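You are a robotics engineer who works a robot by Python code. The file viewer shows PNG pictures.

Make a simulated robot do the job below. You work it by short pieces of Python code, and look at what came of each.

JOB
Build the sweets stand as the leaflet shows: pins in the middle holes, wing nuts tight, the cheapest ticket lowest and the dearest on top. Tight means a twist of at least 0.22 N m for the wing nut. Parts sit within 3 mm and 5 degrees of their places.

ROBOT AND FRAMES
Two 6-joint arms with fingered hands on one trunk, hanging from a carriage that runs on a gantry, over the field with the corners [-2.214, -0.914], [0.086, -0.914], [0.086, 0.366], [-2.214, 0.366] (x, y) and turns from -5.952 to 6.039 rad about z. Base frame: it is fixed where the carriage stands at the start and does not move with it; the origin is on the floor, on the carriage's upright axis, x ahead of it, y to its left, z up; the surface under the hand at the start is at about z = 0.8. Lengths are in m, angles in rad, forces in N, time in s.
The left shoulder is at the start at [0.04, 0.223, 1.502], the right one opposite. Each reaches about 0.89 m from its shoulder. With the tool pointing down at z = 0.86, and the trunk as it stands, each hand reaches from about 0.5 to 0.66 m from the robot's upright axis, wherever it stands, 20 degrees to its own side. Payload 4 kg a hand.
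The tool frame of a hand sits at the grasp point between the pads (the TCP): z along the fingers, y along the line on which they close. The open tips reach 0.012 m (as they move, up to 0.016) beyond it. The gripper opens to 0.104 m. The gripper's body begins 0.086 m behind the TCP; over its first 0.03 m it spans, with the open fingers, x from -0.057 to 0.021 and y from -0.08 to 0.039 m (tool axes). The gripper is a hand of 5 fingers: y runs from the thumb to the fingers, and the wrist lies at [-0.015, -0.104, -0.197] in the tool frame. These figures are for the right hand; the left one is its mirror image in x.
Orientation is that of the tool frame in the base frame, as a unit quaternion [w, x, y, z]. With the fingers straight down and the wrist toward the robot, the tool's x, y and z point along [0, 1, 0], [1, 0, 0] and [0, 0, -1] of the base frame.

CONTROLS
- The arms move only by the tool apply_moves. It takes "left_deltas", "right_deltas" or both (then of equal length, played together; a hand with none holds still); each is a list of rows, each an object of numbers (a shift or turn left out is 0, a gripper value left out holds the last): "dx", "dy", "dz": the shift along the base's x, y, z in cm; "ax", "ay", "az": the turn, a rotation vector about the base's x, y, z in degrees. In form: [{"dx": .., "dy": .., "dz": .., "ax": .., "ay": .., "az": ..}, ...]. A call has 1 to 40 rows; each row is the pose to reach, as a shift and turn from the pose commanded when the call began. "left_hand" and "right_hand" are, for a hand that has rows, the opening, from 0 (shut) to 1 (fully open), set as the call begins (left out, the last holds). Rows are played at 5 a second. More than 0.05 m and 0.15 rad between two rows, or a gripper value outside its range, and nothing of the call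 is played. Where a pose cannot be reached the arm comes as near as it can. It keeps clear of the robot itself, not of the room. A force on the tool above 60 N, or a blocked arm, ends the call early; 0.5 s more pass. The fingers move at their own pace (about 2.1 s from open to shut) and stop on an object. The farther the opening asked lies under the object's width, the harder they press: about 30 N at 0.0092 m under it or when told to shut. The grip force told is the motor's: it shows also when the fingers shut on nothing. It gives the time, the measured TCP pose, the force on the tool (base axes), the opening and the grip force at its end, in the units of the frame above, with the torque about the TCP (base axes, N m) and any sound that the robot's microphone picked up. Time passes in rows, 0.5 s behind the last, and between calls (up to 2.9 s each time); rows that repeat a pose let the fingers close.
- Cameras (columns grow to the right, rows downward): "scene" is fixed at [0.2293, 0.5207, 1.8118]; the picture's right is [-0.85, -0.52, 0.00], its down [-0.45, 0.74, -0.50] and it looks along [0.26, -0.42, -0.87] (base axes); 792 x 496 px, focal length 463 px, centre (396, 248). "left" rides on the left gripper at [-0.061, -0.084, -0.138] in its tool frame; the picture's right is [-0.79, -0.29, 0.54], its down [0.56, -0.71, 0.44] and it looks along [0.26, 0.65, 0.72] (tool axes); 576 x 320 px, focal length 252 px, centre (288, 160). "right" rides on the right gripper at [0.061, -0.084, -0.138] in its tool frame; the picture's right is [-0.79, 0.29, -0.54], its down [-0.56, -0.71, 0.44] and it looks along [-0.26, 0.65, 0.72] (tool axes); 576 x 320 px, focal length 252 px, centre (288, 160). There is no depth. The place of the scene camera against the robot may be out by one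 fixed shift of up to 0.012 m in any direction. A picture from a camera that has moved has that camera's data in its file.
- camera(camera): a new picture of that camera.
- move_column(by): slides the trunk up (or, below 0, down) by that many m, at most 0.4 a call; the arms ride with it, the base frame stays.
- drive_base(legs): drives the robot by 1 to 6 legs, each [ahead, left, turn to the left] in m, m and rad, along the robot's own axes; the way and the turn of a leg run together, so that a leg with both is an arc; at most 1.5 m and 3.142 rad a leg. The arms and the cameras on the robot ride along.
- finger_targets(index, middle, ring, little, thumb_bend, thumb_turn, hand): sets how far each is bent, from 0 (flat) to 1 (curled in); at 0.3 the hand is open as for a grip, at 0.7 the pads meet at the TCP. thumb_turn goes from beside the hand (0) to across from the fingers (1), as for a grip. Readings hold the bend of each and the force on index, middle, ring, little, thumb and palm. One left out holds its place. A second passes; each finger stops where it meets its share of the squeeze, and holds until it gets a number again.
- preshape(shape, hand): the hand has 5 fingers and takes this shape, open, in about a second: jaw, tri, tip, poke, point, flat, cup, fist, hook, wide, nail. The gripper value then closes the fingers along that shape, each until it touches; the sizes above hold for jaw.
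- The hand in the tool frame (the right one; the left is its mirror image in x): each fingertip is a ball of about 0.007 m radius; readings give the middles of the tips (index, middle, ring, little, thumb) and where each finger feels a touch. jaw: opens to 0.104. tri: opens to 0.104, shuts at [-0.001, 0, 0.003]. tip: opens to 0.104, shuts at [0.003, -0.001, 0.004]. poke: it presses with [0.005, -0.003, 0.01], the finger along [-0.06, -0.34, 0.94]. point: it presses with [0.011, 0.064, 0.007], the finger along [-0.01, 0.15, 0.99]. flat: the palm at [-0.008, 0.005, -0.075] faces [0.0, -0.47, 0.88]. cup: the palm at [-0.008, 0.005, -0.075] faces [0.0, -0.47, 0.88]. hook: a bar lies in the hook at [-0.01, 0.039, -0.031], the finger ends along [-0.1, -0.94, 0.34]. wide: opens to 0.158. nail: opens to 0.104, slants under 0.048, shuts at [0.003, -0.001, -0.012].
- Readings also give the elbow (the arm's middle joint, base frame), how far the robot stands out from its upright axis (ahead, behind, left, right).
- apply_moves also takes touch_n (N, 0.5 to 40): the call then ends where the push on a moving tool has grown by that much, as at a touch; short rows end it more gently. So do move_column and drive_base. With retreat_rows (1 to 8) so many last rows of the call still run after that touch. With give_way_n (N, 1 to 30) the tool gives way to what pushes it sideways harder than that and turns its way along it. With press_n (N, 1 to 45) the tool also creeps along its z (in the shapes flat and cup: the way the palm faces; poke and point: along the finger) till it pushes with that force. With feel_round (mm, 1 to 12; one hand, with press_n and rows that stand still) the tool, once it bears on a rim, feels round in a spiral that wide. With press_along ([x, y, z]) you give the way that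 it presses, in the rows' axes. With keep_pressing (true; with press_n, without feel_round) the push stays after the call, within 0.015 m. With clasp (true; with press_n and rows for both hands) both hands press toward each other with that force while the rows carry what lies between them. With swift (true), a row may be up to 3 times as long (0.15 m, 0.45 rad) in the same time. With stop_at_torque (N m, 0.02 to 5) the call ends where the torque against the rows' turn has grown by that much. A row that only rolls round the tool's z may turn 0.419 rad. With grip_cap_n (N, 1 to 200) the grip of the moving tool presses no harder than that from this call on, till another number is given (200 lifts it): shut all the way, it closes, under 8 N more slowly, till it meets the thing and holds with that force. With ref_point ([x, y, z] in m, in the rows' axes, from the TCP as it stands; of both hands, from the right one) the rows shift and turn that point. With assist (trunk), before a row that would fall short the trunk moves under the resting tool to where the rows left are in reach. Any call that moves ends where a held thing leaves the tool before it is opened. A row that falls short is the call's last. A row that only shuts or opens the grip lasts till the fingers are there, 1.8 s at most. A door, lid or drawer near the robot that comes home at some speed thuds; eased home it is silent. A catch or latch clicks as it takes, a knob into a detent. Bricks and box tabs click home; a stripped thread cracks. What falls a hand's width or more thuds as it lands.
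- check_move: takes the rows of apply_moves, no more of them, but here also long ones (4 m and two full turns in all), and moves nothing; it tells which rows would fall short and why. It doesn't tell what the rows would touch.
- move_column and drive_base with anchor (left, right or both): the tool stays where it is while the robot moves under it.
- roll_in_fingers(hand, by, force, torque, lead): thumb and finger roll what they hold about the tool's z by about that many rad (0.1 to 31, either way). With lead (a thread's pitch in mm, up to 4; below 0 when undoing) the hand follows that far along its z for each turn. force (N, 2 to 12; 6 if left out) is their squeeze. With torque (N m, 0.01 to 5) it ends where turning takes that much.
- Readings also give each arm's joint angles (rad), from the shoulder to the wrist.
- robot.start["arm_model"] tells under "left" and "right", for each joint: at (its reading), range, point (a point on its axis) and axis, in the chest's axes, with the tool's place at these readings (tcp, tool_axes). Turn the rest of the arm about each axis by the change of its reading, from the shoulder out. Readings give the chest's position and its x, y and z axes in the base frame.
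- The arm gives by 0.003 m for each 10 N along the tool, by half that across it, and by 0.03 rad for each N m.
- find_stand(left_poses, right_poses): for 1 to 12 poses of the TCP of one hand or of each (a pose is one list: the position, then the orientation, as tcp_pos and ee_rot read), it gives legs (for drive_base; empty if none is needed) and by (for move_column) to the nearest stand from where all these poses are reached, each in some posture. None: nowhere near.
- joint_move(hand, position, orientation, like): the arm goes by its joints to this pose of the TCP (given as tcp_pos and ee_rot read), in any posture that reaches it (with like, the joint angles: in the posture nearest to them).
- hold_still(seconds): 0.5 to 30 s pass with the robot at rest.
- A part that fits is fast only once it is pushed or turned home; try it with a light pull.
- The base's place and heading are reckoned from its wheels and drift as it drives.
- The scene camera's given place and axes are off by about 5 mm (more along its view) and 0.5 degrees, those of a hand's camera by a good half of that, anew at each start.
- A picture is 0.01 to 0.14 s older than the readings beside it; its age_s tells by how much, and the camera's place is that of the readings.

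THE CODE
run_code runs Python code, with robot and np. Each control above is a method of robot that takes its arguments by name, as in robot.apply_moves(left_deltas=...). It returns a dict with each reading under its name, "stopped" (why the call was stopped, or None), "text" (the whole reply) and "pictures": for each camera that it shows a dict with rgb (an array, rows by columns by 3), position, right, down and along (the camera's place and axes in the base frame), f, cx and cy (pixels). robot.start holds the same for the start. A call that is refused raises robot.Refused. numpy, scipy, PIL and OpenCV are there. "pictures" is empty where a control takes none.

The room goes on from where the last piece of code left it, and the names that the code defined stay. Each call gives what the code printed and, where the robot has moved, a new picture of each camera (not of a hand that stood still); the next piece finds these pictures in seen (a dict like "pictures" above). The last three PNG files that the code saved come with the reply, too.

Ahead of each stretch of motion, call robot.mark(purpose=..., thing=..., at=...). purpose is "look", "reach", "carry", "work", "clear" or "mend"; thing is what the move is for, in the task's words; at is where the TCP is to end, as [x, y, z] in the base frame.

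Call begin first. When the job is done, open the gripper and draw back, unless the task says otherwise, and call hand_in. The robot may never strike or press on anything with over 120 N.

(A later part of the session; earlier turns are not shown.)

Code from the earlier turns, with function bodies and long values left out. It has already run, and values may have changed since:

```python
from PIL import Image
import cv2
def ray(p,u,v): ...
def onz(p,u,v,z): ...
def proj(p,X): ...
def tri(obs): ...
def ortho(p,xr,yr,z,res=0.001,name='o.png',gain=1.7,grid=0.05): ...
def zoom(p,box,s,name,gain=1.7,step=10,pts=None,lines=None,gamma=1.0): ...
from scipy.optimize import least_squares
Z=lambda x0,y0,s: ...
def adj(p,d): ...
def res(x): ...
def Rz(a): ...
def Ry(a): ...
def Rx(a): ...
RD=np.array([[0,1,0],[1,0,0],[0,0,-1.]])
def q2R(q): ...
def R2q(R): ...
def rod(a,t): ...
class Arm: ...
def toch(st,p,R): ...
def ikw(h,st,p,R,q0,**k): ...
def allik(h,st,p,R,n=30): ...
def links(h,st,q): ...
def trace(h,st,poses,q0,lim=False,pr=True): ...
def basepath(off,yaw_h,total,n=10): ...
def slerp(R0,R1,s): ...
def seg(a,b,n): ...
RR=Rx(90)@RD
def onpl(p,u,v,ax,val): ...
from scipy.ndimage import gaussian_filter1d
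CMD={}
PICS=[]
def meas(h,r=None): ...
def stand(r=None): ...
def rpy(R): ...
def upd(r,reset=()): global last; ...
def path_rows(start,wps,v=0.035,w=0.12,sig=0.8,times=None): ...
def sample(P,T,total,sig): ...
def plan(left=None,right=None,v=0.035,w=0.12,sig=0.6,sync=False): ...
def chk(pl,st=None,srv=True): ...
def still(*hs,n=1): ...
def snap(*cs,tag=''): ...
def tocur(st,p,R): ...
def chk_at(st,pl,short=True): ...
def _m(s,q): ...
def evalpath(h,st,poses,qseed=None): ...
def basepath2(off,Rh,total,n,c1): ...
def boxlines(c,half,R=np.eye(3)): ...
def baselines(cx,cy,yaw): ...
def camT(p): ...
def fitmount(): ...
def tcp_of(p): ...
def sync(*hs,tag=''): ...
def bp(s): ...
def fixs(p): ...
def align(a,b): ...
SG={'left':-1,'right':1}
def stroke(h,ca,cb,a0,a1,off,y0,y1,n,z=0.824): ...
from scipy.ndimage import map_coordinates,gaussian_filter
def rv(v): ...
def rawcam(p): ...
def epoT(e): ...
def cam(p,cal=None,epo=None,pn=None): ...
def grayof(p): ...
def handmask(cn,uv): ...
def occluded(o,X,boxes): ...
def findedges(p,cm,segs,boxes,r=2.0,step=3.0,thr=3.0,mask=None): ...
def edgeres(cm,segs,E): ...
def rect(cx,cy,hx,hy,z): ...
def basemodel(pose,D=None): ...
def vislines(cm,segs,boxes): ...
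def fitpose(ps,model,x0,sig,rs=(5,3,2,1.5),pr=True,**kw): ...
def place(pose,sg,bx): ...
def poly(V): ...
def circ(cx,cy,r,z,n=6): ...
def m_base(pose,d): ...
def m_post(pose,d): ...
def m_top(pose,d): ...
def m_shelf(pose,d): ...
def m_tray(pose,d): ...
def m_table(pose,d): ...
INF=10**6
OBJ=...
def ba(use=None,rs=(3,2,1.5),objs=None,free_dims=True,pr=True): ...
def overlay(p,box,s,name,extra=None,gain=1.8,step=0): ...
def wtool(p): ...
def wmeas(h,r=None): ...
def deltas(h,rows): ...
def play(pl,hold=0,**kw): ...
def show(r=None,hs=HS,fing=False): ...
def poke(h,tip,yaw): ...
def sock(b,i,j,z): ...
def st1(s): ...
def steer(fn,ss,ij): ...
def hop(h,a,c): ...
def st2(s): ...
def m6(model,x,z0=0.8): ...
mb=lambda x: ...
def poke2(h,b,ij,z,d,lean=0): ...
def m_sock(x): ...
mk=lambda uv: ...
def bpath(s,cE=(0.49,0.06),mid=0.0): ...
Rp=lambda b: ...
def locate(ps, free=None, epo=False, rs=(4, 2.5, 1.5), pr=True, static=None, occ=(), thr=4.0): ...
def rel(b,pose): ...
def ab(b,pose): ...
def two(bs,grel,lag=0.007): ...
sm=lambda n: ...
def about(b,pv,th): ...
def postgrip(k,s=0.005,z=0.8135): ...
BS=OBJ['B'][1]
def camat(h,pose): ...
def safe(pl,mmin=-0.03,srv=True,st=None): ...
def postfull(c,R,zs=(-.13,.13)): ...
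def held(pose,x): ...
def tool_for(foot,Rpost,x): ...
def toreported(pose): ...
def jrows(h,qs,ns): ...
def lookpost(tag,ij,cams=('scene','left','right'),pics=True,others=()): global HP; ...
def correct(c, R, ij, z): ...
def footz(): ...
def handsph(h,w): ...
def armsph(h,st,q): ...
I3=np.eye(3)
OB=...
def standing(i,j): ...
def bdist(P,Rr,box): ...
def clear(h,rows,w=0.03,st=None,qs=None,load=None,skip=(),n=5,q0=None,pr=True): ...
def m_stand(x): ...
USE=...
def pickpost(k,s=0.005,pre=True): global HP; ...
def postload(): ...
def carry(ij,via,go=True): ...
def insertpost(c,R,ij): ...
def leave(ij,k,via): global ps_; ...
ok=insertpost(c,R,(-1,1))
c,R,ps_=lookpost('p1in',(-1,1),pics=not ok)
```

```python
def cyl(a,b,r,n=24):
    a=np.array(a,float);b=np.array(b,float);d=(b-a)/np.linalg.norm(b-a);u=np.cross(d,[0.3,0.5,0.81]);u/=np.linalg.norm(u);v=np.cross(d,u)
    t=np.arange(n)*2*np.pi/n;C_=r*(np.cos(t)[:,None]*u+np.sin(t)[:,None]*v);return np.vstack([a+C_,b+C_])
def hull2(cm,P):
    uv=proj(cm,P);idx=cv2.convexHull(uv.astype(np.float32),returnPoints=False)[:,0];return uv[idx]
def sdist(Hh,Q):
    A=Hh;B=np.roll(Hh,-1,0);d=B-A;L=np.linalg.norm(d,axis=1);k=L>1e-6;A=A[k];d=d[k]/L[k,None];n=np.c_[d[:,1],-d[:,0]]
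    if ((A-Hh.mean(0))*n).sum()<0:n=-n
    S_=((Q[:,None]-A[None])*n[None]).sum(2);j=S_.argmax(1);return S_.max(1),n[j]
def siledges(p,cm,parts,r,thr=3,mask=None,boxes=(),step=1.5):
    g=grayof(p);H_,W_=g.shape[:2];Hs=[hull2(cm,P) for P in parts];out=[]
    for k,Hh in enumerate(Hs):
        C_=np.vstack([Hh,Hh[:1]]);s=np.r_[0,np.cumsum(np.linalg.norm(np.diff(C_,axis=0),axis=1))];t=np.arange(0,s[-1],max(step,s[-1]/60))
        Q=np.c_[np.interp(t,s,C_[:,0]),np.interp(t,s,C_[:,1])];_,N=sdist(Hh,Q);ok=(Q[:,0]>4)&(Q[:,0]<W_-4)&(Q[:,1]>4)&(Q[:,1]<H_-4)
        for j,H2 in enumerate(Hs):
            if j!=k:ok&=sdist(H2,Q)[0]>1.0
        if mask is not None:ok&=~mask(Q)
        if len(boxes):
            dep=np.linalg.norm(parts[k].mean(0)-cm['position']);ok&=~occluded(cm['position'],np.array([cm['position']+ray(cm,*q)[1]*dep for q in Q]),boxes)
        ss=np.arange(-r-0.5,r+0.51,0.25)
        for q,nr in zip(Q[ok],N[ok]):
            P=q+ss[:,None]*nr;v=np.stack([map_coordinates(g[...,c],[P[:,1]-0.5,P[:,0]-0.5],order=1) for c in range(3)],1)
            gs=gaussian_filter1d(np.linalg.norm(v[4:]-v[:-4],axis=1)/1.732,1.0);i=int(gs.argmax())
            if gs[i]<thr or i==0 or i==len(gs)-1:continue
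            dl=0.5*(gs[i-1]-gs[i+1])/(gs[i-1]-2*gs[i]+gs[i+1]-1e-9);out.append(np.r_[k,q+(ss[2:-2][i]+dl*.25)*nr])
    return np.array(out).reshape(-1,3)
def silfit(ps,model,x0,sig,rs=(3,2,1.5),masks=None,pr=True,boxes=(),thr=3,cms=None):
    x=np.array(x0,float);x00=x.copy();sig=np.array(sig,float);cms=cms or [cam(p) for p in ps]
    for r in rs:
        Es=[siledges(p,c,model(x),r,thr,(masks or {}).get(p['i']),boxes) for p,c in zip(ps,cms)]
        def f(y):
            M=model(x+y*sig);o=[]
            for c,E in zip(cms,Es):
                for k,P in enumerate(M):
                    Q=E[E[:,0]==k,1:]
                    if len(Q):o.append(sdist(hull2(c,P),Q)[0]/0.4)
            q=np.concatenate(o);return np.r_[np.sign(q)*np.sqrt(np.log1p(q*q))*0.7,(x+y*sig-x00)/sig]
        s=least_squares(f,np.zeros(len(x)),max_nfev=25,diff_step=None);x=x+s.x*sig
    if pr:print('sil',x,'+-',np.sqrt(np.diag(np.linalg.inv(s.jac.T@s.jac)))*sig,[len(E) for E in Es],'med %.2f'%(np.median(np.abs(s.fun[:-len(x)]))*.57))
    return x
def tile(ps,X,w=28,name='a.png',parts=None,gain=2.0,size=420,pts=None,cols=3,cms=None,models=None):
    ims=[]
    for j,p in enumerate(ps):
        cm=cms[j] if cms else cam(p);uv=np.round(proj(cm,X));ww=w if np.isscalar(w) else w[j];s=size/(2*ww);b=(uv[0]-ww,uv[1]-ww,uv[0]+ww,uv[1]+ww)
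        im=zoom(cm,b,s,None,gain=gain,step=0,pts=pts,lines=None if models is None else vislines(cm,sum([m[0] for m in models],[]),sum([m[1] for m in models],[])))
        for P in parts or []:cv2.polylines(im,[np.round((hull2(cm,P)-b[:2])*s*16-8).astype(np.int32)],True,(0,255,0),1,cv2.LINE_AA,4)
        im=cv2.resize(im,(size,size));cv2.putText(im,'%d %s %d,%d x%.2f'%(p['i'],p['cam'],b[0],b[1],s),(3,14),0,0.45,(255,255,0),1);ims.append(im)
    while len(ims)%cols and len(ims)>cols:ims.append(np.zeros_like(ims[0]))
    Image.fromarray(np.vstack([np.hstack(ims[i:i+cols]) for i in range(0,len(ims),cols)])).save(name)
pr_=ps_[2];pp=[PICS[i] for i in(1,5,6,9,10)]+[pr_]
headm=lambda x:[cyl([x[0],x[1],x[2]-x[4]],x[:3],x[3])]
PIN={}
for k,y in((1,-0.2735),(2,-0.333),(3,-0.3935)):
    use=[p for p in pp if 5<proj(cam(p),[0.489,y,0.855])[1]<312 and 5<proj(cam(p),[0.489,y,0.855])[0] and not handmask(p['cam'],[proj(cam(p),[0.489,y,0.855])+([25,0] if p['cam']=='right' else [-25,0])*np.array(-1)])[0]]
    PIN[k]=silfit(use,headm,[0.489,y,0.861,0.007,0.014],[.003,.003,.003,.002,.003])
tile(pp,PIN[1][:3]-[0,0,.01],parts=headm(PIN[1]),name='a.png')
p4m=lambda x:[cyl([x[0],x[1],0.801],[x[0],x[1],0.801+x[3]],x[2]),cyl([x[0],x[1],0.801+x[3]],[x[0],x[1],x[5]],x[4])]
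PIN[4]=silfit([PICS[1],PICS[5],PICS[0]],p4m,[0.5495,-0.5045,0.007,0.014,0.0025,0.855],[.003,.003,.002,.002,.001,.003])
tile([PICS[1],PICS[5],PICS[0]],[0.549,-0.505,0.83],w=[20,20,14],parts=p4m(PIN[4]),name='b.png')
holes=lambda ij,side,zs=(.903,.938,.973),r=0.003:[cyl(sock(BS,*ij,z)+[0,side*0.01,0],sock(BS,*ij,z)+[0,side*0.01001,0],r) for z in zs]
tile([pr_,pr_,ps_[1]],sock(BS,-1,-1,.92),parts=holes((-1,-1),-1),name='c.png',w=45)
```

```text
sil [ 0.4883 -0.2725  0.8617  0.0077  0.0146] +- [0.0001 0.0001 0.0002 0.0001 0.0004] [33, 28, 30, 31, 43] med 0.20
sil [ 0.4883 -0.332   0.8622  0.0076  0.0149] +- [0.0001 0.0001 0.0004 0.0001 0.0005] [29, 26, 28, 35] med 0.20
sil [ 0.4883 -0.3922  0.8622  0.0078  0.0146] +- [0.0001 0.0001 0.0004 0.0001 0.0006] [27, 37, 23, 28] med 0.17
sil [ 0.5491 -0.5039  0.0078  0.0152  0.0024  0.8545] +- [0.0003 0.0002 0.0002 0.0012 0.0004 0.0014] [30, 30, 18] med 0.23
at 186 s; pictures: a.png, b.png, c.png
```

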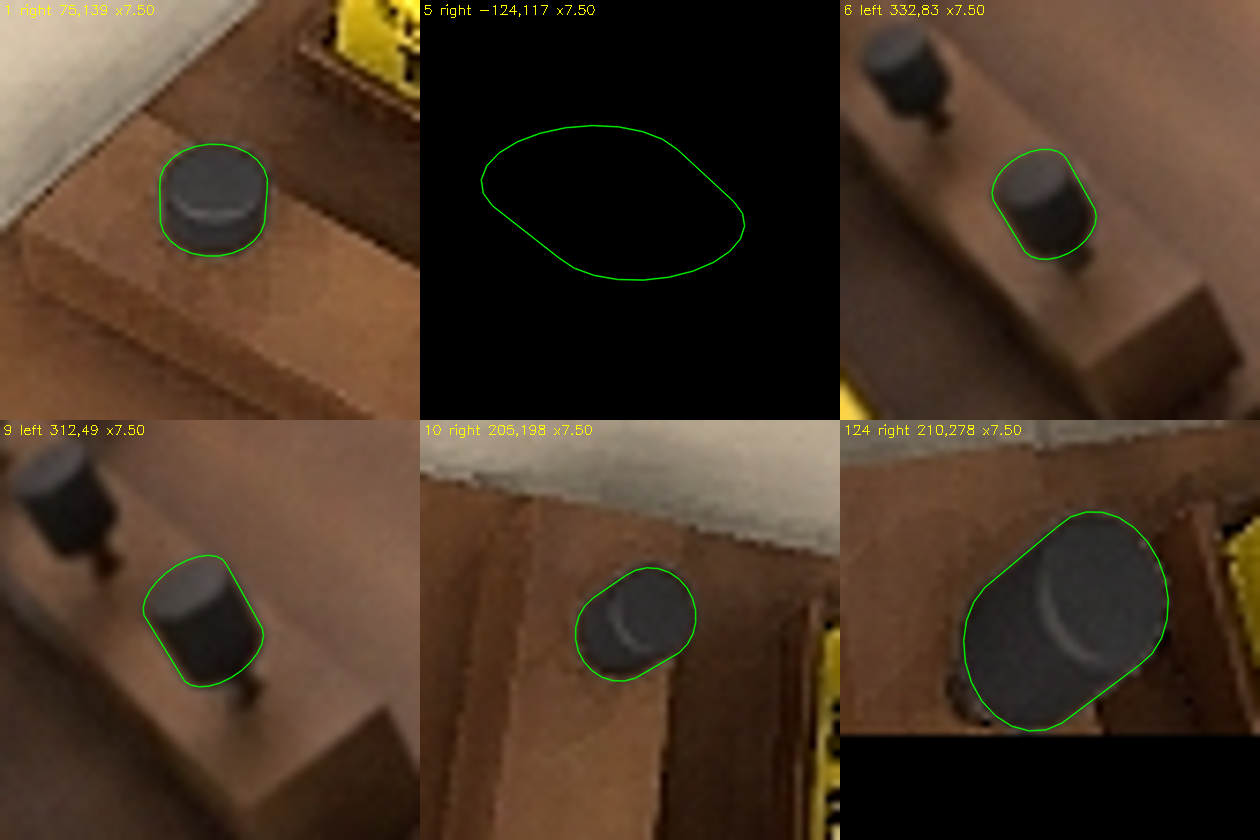

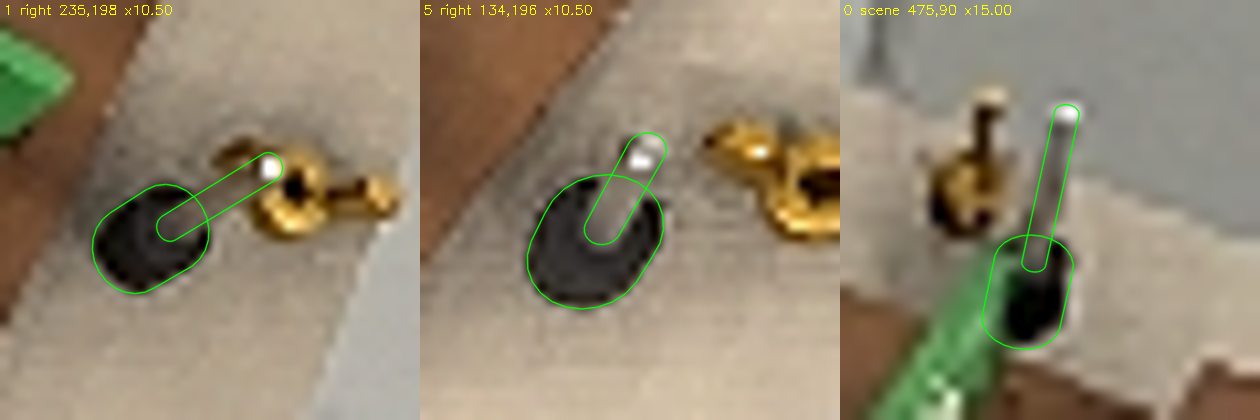

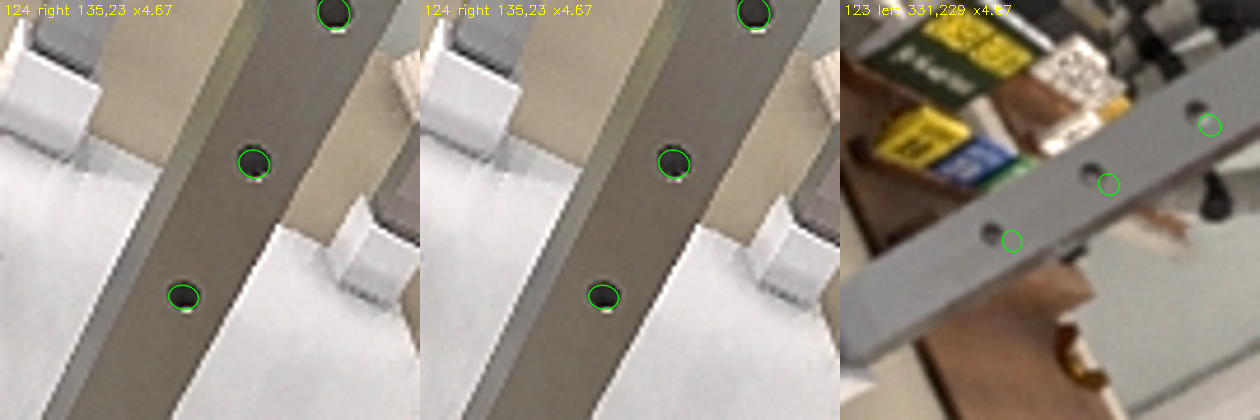

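```python
robot.mark(purpose='clear',thing='last post',at=[0.44,0.25,0.95])
play(still('left'),left_hand=0.45);standing(-1,1)
q=snap('left',tag='free');locate([q],pr=False);CMD['left']=wtool(q);OBJ['S-11']=['stand',np.r_[sock(BS,-1,1,0)[:2],BS[2]],q['i']+1,INF]
p,R=CMD['left'];pl=safe(plan(left=[(p+[-0.003,0.06,0.01],R)],v=0.025));clear('left',pl['left'],0.047,n=2);play(pl)
robot.mark(purpose='reach',thing='first pin',at=[0.4883,-0.3322,0.857])
upd(robot.preshape(shape='tri',hand='right'));show(fing=True)
ps_=snap('scene','left','right',tag='posts_done');USE+=[q['i'] for q in ps_]
st=stand()
for ij in((1,-1),(-1,-1)):
    for ph_ in (0,20,40,60):
        Ri=Rz(BS[2])@Ry(ph_)@RR;rows=[(sock(BS,*ij,.938)-[0,d,0],Ri) for d in(0.085,0.05,0.02)]
        m,qs=evalpath('right',st,rows,[0,0.3,0,1.6,1.8,-0.9,-0.2]);print(ij,ph_,'%.2f'%m,np.round(qs[-1],2));clear('right',rows,0.015,qs=qs,n=3)
```

```text
left 5 rows m 0.38 |q6| 1.31 dq 0.07 end [-0.01  0.67  0.    0.88  2.48 -1.45 -0.59]
  clear left post-11-hand0 11mm@0; sock-11-hand18 49mm@0
t 189.7 stopped: None | stand [ 0.078 -0.108  1.431  0.013]
  left [0.4373 0.2487 0.9525] [-90.1  -3.2   0.2] err [ 2.5 -3.1 -0.5] [-0.1 -0.  -0. ] F [0.0, -0.2, 0.7] T [0.01, -0.01, 0.0] w 0.0469 g 0.0 q [-0.03  0.67  0.    0.9   2.49 -1.44 -0.59]
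    ff [0.0, 0.0, 0.0, 0.0, 0.0, 0.0] tips [[-0.0075, 0.0293, 0.0043], [0.0097, 0.0314, 0.0042], [0.0281, 0.0304, -0.0007], [0.0494, 0.031, -0.0122], [-0.0006, -0.0322, 0.0029]]
  right [ 0.4795 -0.2463  0.9396] [ -0.1 -22.   58.2] err [ 0.7 -1.6 -0.7] [ 0.1 -0.1  0. ] F [0.8, 0.8, -0.3] T [-0.01, -0.01, -0.01] w 0.0962 g 0.0 q [-0.22  0.13  0.    2.02  0.98 -1.19 -1.02]
    ff [0.1, 0.1, 0.1, 0.0, 0.0, 0.1] tips [[0.0109, 0.0572, 0.0025], [-0.01, 0.0584, 0.0044], [-0.0258, -0.0073, -0.0506], [-0.0417, -0.0104, -0.0573], [-0.0003, -0.058, 0.0013]]
   stops so far: 1, the hardest at 65 N
(1, -1) 0 0.13 [ 0.14 -0.07  0.    1.16  1.73 -0.9  -0.35]
  clear right post1-1-hand0 0mm@2; pins-hand39 15mm@0; sign-hand35 24mm@0
(1, -1) 20 0.07 [ 0.08 -0.13  0.    1.36  1.29 -0.89  0.27]
  clear right post1-1-hand6 -1mm@2; sign-hand35 28mm@0; tickets-hand35 35mm@0
(1, -1) 40 0.02 [ 0.08 -0.18  0.    1.43  0.96 -1.02  0.78]
  clear right post1-1-hand6 -2mm@2; sign-hand32 30mm@0; tickets-hand35 32mm@0
(1, -1) 60 0.01 [ 0.14 -0.19  0.    1.43  0.79 -1.22  1.17]
  clear right post1-1-hand6 -2mm@2; sign-hand29 33mm@0; tickets-hand23 33mm@0
(-1, -1) 0 0.10 [-0.28 -0.1   0.    1.58  1.68 -0.93 -0.34]
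  clear right post-1-1-hand0 0mm@2; pins-hand35 37mm@0; sock-1-1-hand18 42mm@2
(-1, -1) 20 0.02 [-0.33 -0.18  0.    1.74  1.26 -0.94  0.23]
  clear right post-1-1-hand6 -1mm@2; sock-1-1-hand18 40mm@2; rack-hand23 43mm@0
(-1, -1) 40 -0.05 [-0.32 -0.25  0.    1.82  0.92 -1.09  0.71]
  clear right post-1-1-hand6 -2mm@2; sock-1-1-hand18 45mm@2; pins-hand17 55mm@0
(-1, -1) 60 -0.09 [-0.27 -0.29  0.    1.84  0.72 -1.3   1.1 ]
  clear right post-1-1-hand6 -2mm@2; sock-1-1-hand18 57mm@2; pins-hand11 60mm@0
at 190 s; pictures: scene, right, left
```

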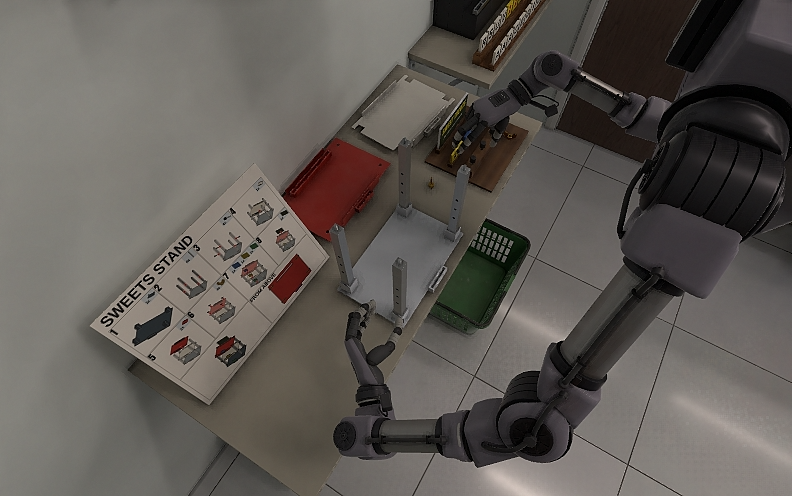

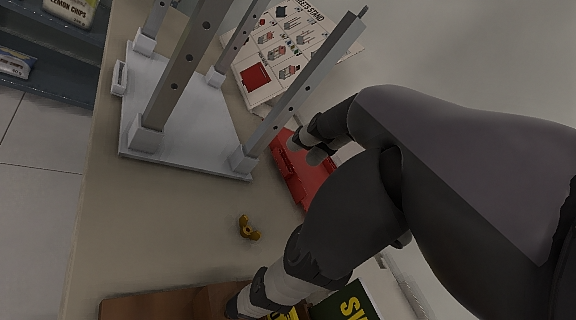

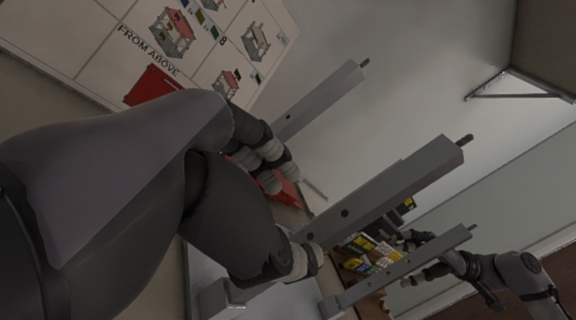

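```python
locate(ps_,pr=False);CMD['right']=wtool(ps_[2])
_hs=handsph
SHAPE={'left':'jaw','right':'tri'}
def handsph(h,w):
    P,Rr=_hs(h,w);P=P.copy()
    cur={'tri':(2,3),'tip':(1,2,3),'nail':(1,2,3)}.get(SHAPE[h],())
    for f in cur:
        x=(0,-.0099,-.026,-.043)[f]*SG[h];dz=(0,0,-.006,-.014)[f]
        P[6*f:6*f+5]=[[x,-.005,-.046+dz],[x,.008,-.034+dz],[x,.02,-.036+dz],[x,.032,-.042+dz],[x,.031,-.064+dz/2]]
    return P,Rr
def pingrip(k,h='right',yaw=15):
    R=Rz(yaw)@RD;return (np.r_[PIN[k][:2],0.8597]-R@[-0.0015*SG[h],0.001,0],R)
g=pingrip(2);pl=safe(plan(right=[(g[0]+[0,0.01,0.06],g[1]),(g[0]+[0,0,0.03],g[1],0.012)],v=0.025,w=0.1));clear('right',pl['right'],0.06)
play(pl,right_hand=0.3,hold=1);show(hs=['right'],fing=True)
q=snap('right',tag='pin2hover');locate([q]);print((wtool(q)[0]-CMD['right'][0])*1000)
tile([q],PIN[2][:3],w=90,parts=headm(PIN[2])+headm(PIN[1])+headm(PIN[3]),size=900,cols=1)
```

```text
right 14 rows m 0.10 |q6| 1.08 dq 0.11 end [-0.21 -0.06  0.    1.91  0.12 -1.08 -0.3 ]
  clear right pins-hand0 26mm@13; tickets-hand6 29mm@13; rack-hand0 42mm@13; sign-hand9 54mm@13; tray-hand0 70mm@13
t 193.6 stopped: None | stand [ 0.078 -0.108  1.431  0.013]
  right [ 0.4891 -0.3297  0.8893] [ 0.2  0.1 15.2] err [ 2.1  1.2 -0.4] [0.1 0.2 0.2] F [-0.1, -0.9, 0.0] T [0.0, 0.02, -0.03] w 0.0311 g 0.0 q [-0.21 -0.06  0.    1.92  0.13 -1.09 -0.31]
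    ff [0.0, 0.0, 0.0, 0.0, 0.0, 0.0] tips [[0.0078, 0.0231, 0.0049], [-0.0105, 0.0227, 0.0042], [-0.0261, -0.0073, -0.0549], [-0.0411, -0.0096, -0.0626], [0.0004, -0.0229, 0.0034]]
   stops so far: 1, the hardest at 65 N
epo [ 0.0031  0.0008 -0.0021] r/T:35(0.09) r/SH:44(0.18) r/TR:27(0.26) r/B:12(0.22)
[ 1.3165  2.7895 -0.7249]
at 194 s; pictures: scene, right, a.png
```

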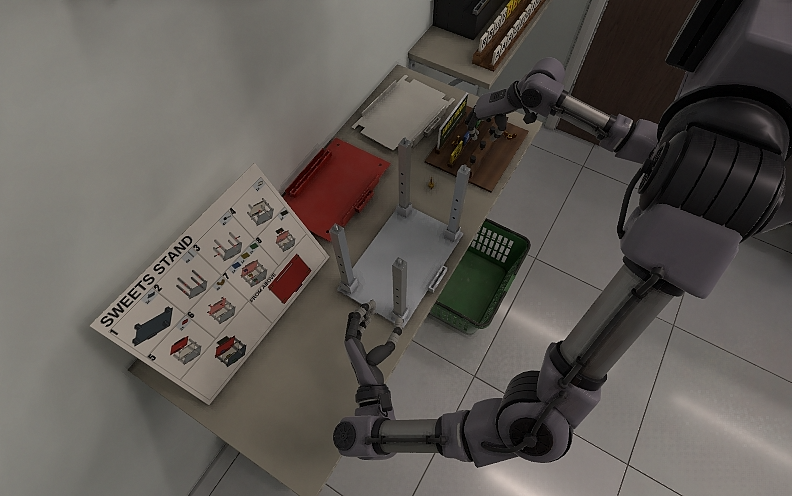

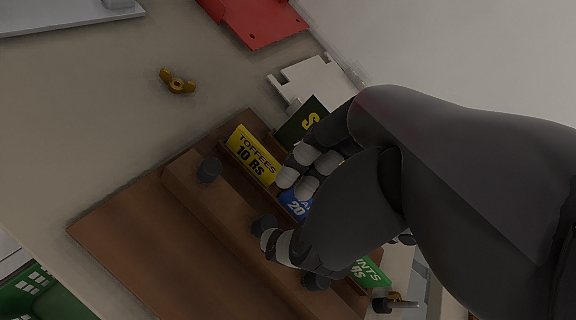

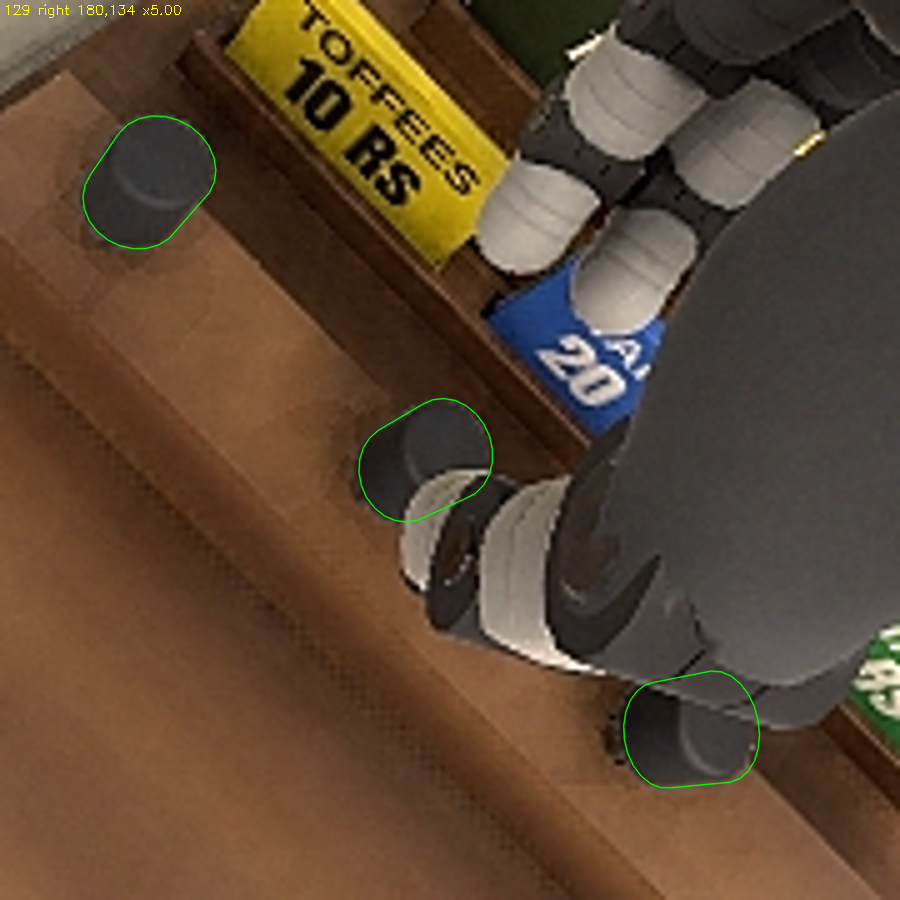

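```python
CMD['right']=(CMD['right'][0]+[0.0014,0.0022,-0.0006],CMD['right'][1])
r=play(plan(right=[g],v=0.006,sig=0),touch_n=4);show(hs=['right'])
if not r['stopped']:
    play(still('right',n=5),right_hand=0.0);show(hs=['right'],fing=True)
    q=snap('right',tag='pin2grip');locate([q],pr=False);print((wtool(q)[0]-CMD['right'][0])*1000)
    tile([q],PIN[2][:3],w=60,parts=headm(PIN[2]),size=720,cols=1)
```

```text
t 195.2 stopped: None | stand [ 0.078 -0.108  1.431  0.013]
  right [ 0.4858 -0.3335  0.8607] [ 0.2  0.3 15.2] err [-1.2 -2.6  1. ] [0.1 0.3 0.2] F [0.7, -0.9, -0.2] T [-0.02, 0.01, 0.04] w 0.0311 g 0.1 q [-0.22 -0.04  0.    1.83  0.16 -0.99 -0.32]
   stops so far: 1, the hardest at 65 N
t 197.4 stopped: None | stand [ 0.079 -0.107  1.431  0.013]
  right [ 0.4864 -0.3321  0.8611] [ 0.3  0.2 15.2] err [-0.6 -1.2  1.4] [0.2 0.3 0.2] F [0.9, 2.0, -0.5] T [0.07, -0.03, -0.01] w 0.0034 g 21.1 q [-0.22 -0.04  0.    1.83  0.16 -0.99 -0.32]
    ff [13.5, 11.8, 0.0, 0.0, 20.0, 0.1] tips [[0.0064, 0.0076, 0.0048], [-0.0101, 0.0101, 0.0039], [-0.0268, -0.0071, -0.0637], [-0.0422, -0.0087, -0.0679], [-0.0009, -0.0117, 0.003]]
   stops so far: 1, the hardest at 65 N
[-1.3082 -0.4104  1.0234]
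at 197 s; pictures: scene, right, a.png
```

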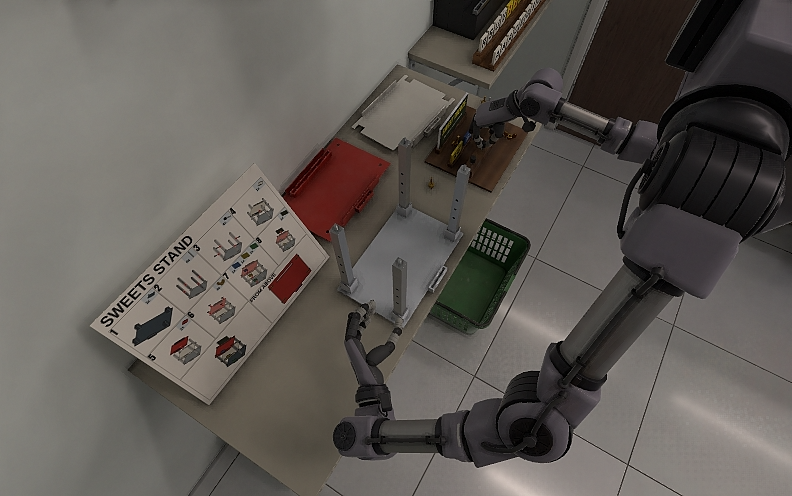

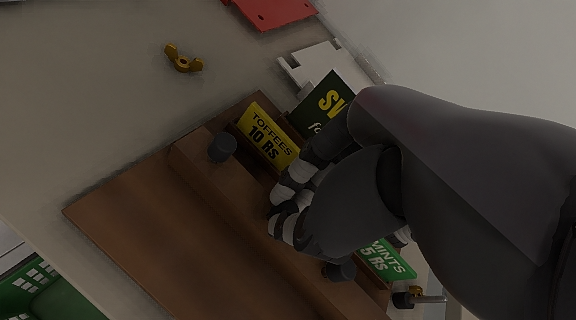

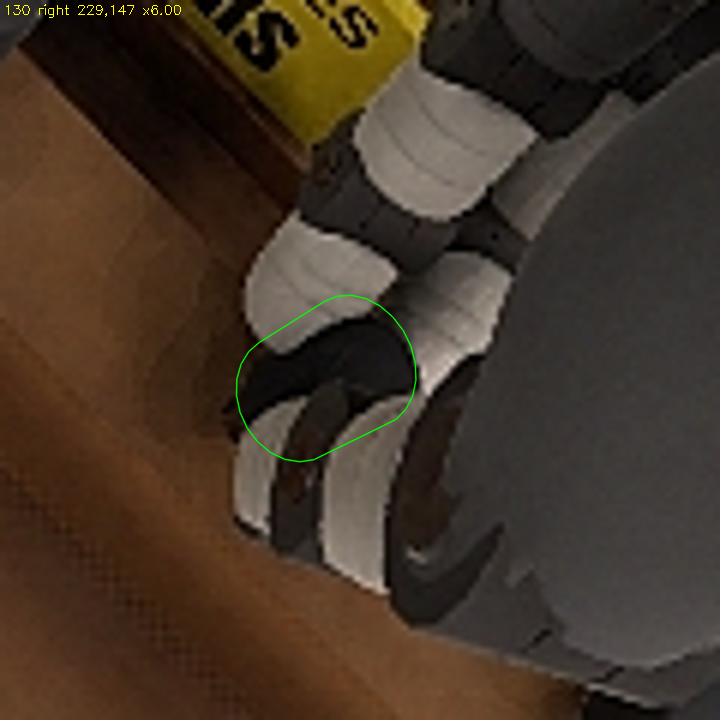

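```python
robot.mark(purpose='carry',thing='first pin to the middle hole of the far right post',at=[float(x) for x in sock(BS,1,-1,.938)-[0,0.024,0]])
p,R=CMD['right'];r=play(plan(right=[(p+[0,0,0.05],R)],v=0.008,sig=0.4),touch_n=8);show(hs=['right'],fing=True)
ps_=snap('scene','left','right',tag='pin2up');locate(ps_,pr=False)
def pinparts(tp,x):
    # x: middle of the head in the tool frame (3), lean about the tool's x and y (deg)
    p,R=tp;c=p+R@np.array(x[:3]);d=R@rv(np.radians([x[3],x[4],0]))@[0,0,1.];return c,d
def pinmodel(tp,x):
    c,d=pinparts(tp,x);return [np.vstack([cyl(c+d*0.008,c+d*0.0455,0.0025,16),cyl(c+d*0.046,c+d*0.047,0.0013,8)])]
HPIN=np.array([-0.0022,0.0,0.006,0,0]);tp=wtool(ps_[2]);c,d=pinparts(tp,HPIN)
tile(ps_,c+d*0.025,w=[22,22,40],parts=pinmodel(tp,HPIN),size=480,gain=2.3);tile(ps_,c+d*0.025,w=[22,22,40],size=480,gain=2.3,name='b.png')
```

```text
t 200.0 stopped: None | stand [ 0.078 -0.108  1.431  0.013]
  right [ 0.4859 -0.3312  0.9093] [ 0.2  0.1 15.2] err [-1.1 -0.3 -0.4] [0.1 0.2 0.2] F [0.2, -0.7, 0.6] T [0.01, 0.01, 0.01] w 0.0022 g 27.2 q [-0.22 -0.05  0.    1.99  0.13 -1.15 -0.3 ]
    ff [14.9, 14.9, 0.0, 0.0, 25.0, 0.0] tips [[0.0064, 0.0076, 0.0048], [-0.0101, 0.0101, 0.0039], [-0.0273, -0.0052, -0.0663], [-0.0433, -0.0072, -0.071], [-0.0004, -0.0118, 0.0037]]
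   stops so far: 1, the hardest at 65 N
at 200 s; pictures: scene, right, a.png, b.png
```

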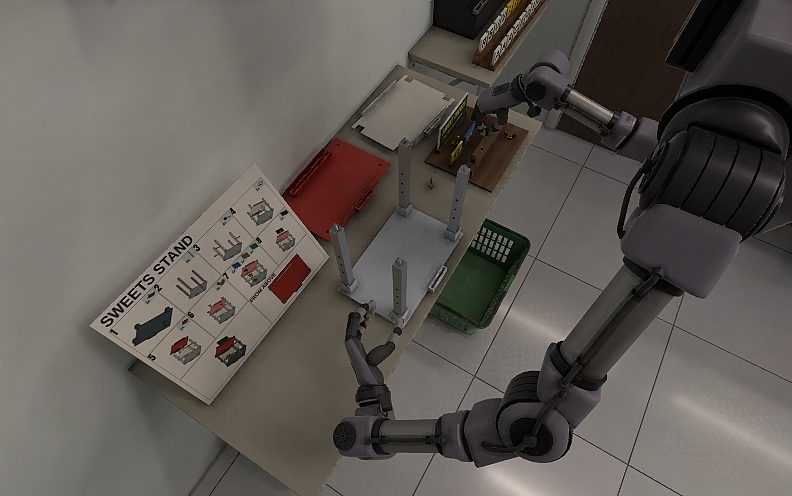

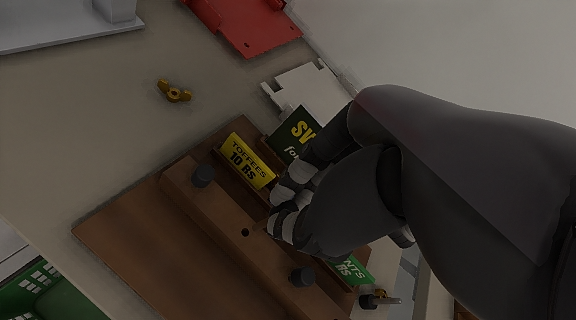

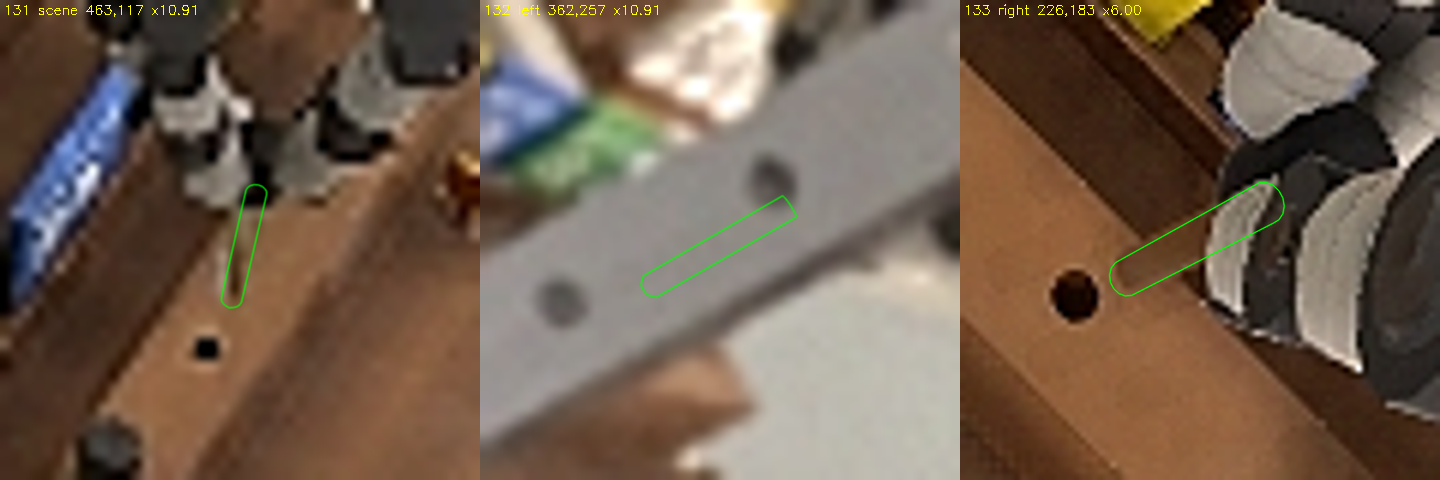

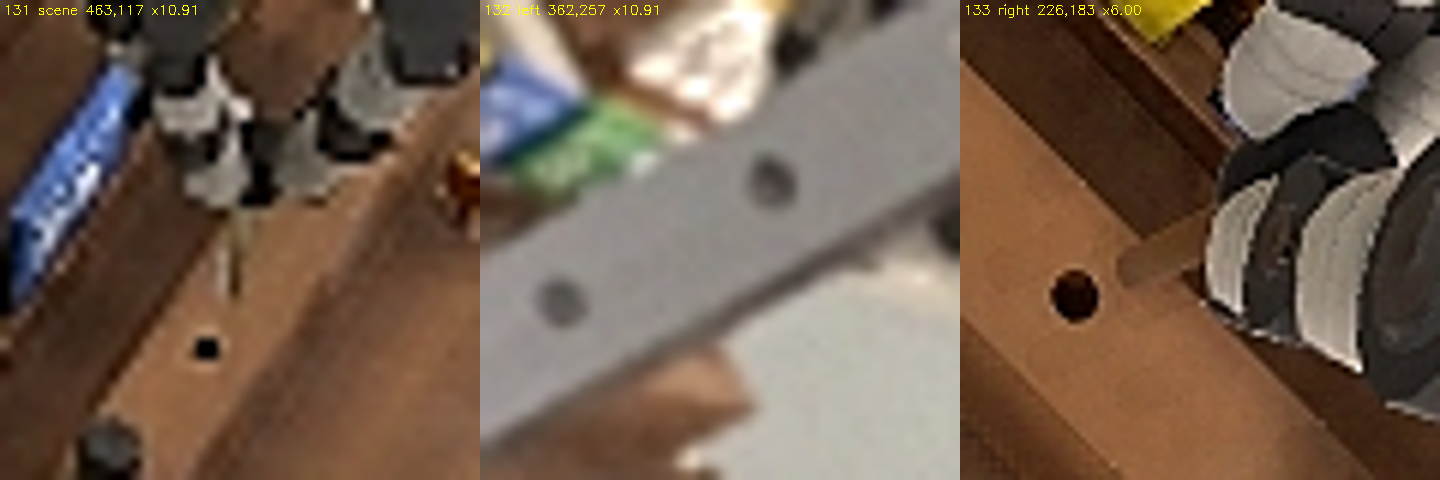

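```python
def holeat(ij):return sock(BS,*ij,0.938)+Rz(BS[2])@[0,ij[1]*0.01,0]
def pinpose(ij,gap,Rt,x):
    # tool pose with the pin's tip 'gap' before the outer mouth of the hole
    a=Rz(BS[2])@[0,-ij[1],0.];c,d=pinparts((np.zeros(3),Rt),x);R=align(d,a)@Rt;c,d=pinparts((np.zeros(3),R),x)
    return (holeat(ij)-a*gap-(c+d*0.047),R)
def pinload(x):
    c,d=pinparts((np.zeros(3),I3),x);return np.array([c+d*s for s in(0.01,0.025,0.044)]),np.full(3,0.003)
Ri=Rz(BS[2])@Ry(10)@RR;HPIN=np.array([-0.0018,0.0003,0.0055,0,0])
p,R=CMD['right'];t=pinpose((1,-1),0.010,Ri,HPIN)
pl=safe(plan(right=[(p+[0.005,0.04,0.03],slerp(R,Ri,0.15)),(t[0]+[-0.02,-0.055,0.012],slerp(R,Ri,0.8)),(t[0]+[0,-0.015,0],t[1]),t+(0.012,)]));d=clear('right',pl['right'],0.005,load=pinload(HPIN))
if d>0.008:
    play(pl,hold=1);show(hs=['right'],fing=True)
    ps_=snap('scene','left','right',tag='pin2near');locate(ps_);tp=wtool(ps_[2]);print((tp[0]-CMD['right'][0])*1000)
    tile(ps_,holeat((1,-1))-[0,.015,0],w=[22,22,40],parts=pinmodel(tp,HPIN)+holes((1,-1),-1),size=480,gain=2.3);tile(ps_,holeat((1,-1))-[0,.015,0],w=[22,22,40],size=480,gain=2.3,name='b.png')
```

```text
right 18 rows m 0.14 |q6| 0.90 dq 0.13 end [ 0.08  0.01  0.    1.3   1.6  -0.9  -0.01]
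  clear right pins-load2 -4mm@0; post1-1-load2 10mm@17; sign-hand35 11mm@13; rack-load2 19mm@0; tickets-hand36 34mm@15
at 200 s; pictures: scene
```

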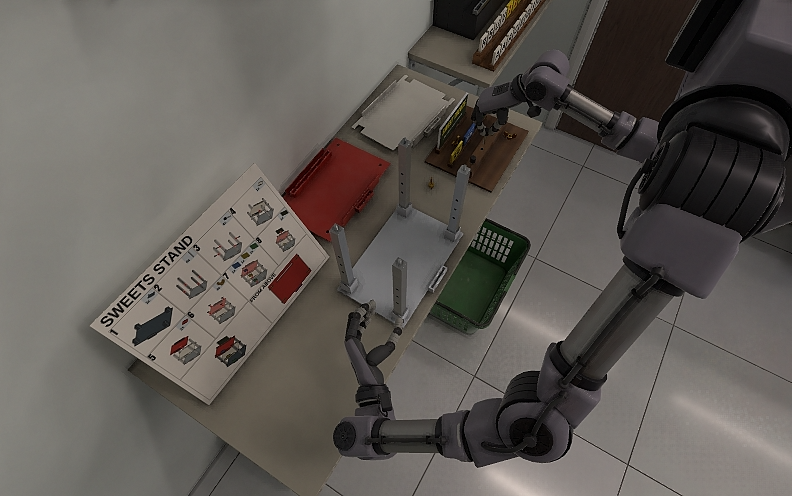

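```python
OB.pop('pins')
for k in(1,3):OB['pin%d'%k]=(np.r_[PIN[k][:2],.85],[.008,.008,.012],I3)
OB['pin4']=(np.r_[PIN[4][:2],.828],[.005,.005,.028],I3)
Ri=Rz(BS[2])@Ry(15)@RR;t=pinpose((1,-1),0.010,Ri,HPIN)
pl=safe(plan(right=[(p+[0.0,0.015,0.03],slerp(R,Ri,0.1)),(t[0]+[-0.03,-0.045,0.018],slerp(R,Ri,0.8)),(t[0]+[0,-0.012,0.002],t[1]),t+(0.012,)]));d=clear('right',pl['right'],0.005,load=pinload(HPIN))
if d>0.008:
    play(pl,hold=1);show(hs=['right'],fing=True)
    ps_=snap('scene','left','right',tag='pin2near');locate(ps_);tp=wtool(ps_[2]);print((tp[0]-CMD['right'][0])*1000)
    tile(ps_,holeat((1,-1))-[0,.015,0],w=[22,22,40],parts=pinmodel(tp,HPIN)+holes((1,-1),-1),size=480,gain=2.3);tile(ps_,holeat((1,-1))-[0,.015,0],w=[22,22,40],size=480,gain=2.3,name='b.png')
```

```text
right 18 rows m 0.14 |q6| 0.90 dq 0.12 end [ 0.07  0.    0.    1.35  1.49 -0.9   0.14]
  clear right post1-1-load2 10mm@17; rack-load2 19mm@0; sign-hand35 22mm@13; pin1-load2 30mm@3; tickets-hand36 36mm@16
t 201.8 stopped: stopped in row 7 (right hand): the held thing left the tool; the commanded pose is now the measured one | stand [ 0.078 -0.107  1.431  0.013]
  right [ 0.5016 -0.2807  0.9459] [25.4  1.3  8.5] err [0. 0. 0.] [0. 0. 0.] F [-1.1, 0.4, -0.1] T [0.01, -0.02, 0.0] w 0.0001 g 29.8 q [-0.16  0.05  0.    2.02  0.49 -1.26  0.03]
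    ff [0.0, 0.1, 0.0, 0.0, 0.2, 0.0] tips [[0.0059, 0.0057, 0.0053], [-0.0102, -0.0013, 0.0013], [-0.026, -0.0073, -0.0563], [-0.0423, -0.0093, -0.0622], [0.0012, -0.0029, 0.0019]]
   heard: thud | stops so far: 1, the hardest at 65 N | stopped in row 7 (right hand): the held thing left the tool; the commanded pose is now the measured one
epo [ 0.0031  0.0008 -0.0021] l/TR:10(0.04) l/S11:33(0.12) l/S1-1:20(0.05) l/S-1-1:67(0.09) l/S-11:39(0.21) r/T:32(0.15) r/SH:19(0.23) r/TR:5(0.34) r/B:123(0.34) r/S11:5(0.51) r/S1-1:34(0.12) r/S-1-1:16(0.05)
[-0.895   0.3957 -0.5408]
at 202 s; pictures: scene, right, a.png, b.png
```

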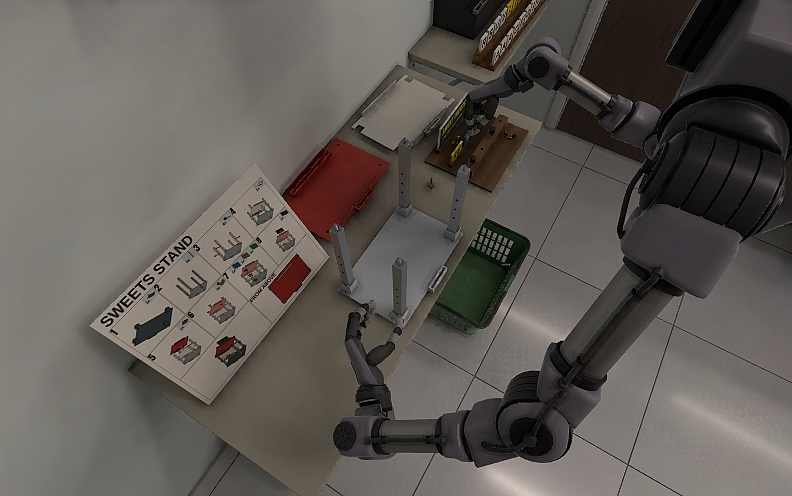

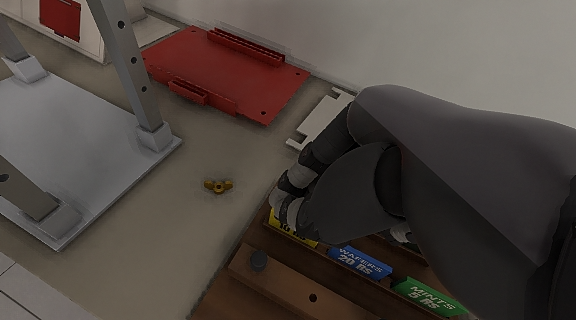

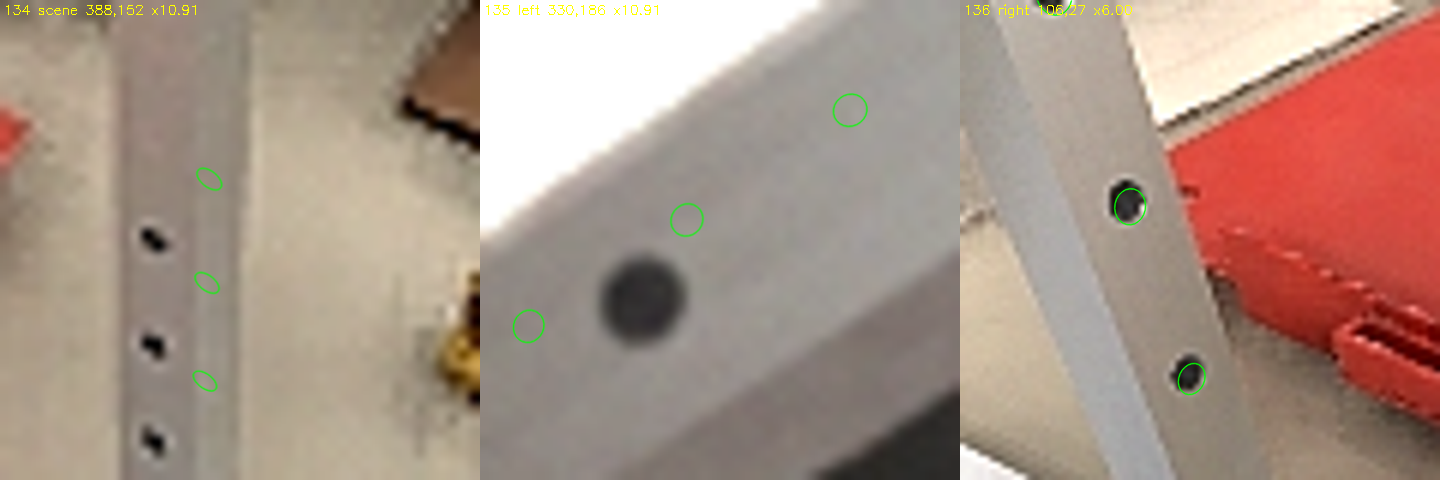

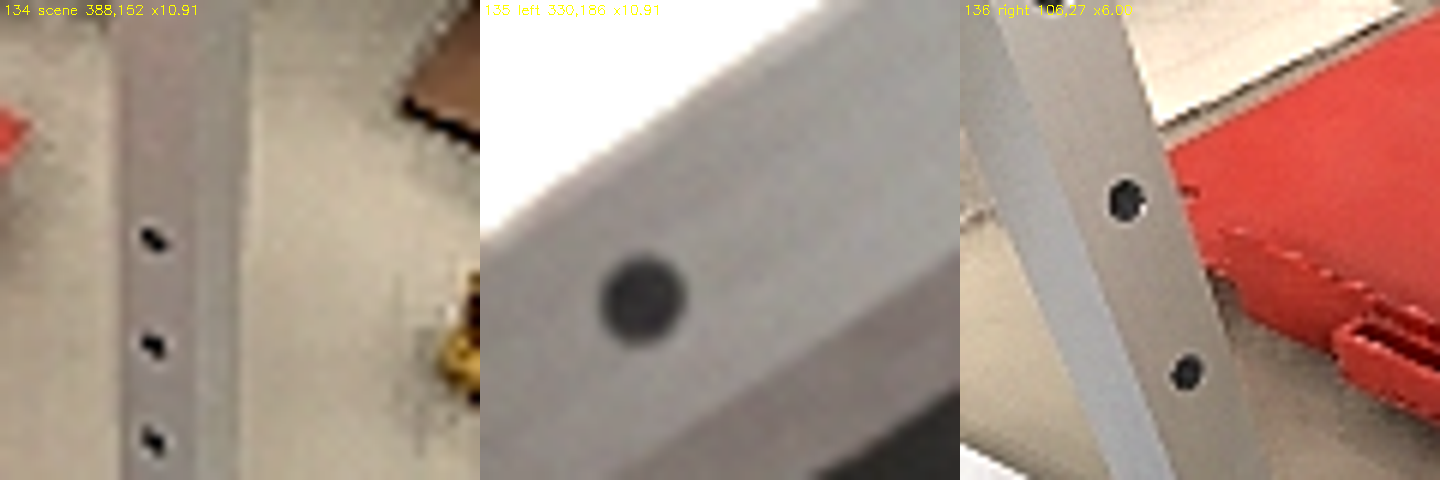

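```python
a=PICS[131]['rgb'].astype(float);b_=seen['scene']['rgb'].astype(float);b_*=a.mean()/b_.mean()
df=gaussian_filter(np.abs(a-b_).sum(2),1.0)
Image.fromarray(np.clip(df*4,0,255).astype(np.uint8)).resize((1584,992)).save('a.png')
zoom(cam(ps_[0]),(340,50,560,230),6,'b.png',step=20,gain=2.2);zoom(cam(ps_[2]),(0,0,576,320),2.6,'c.png',step=0,gain=2.4);
```

```text
at 202 s; pictures: a.png, b.png, c.png
```

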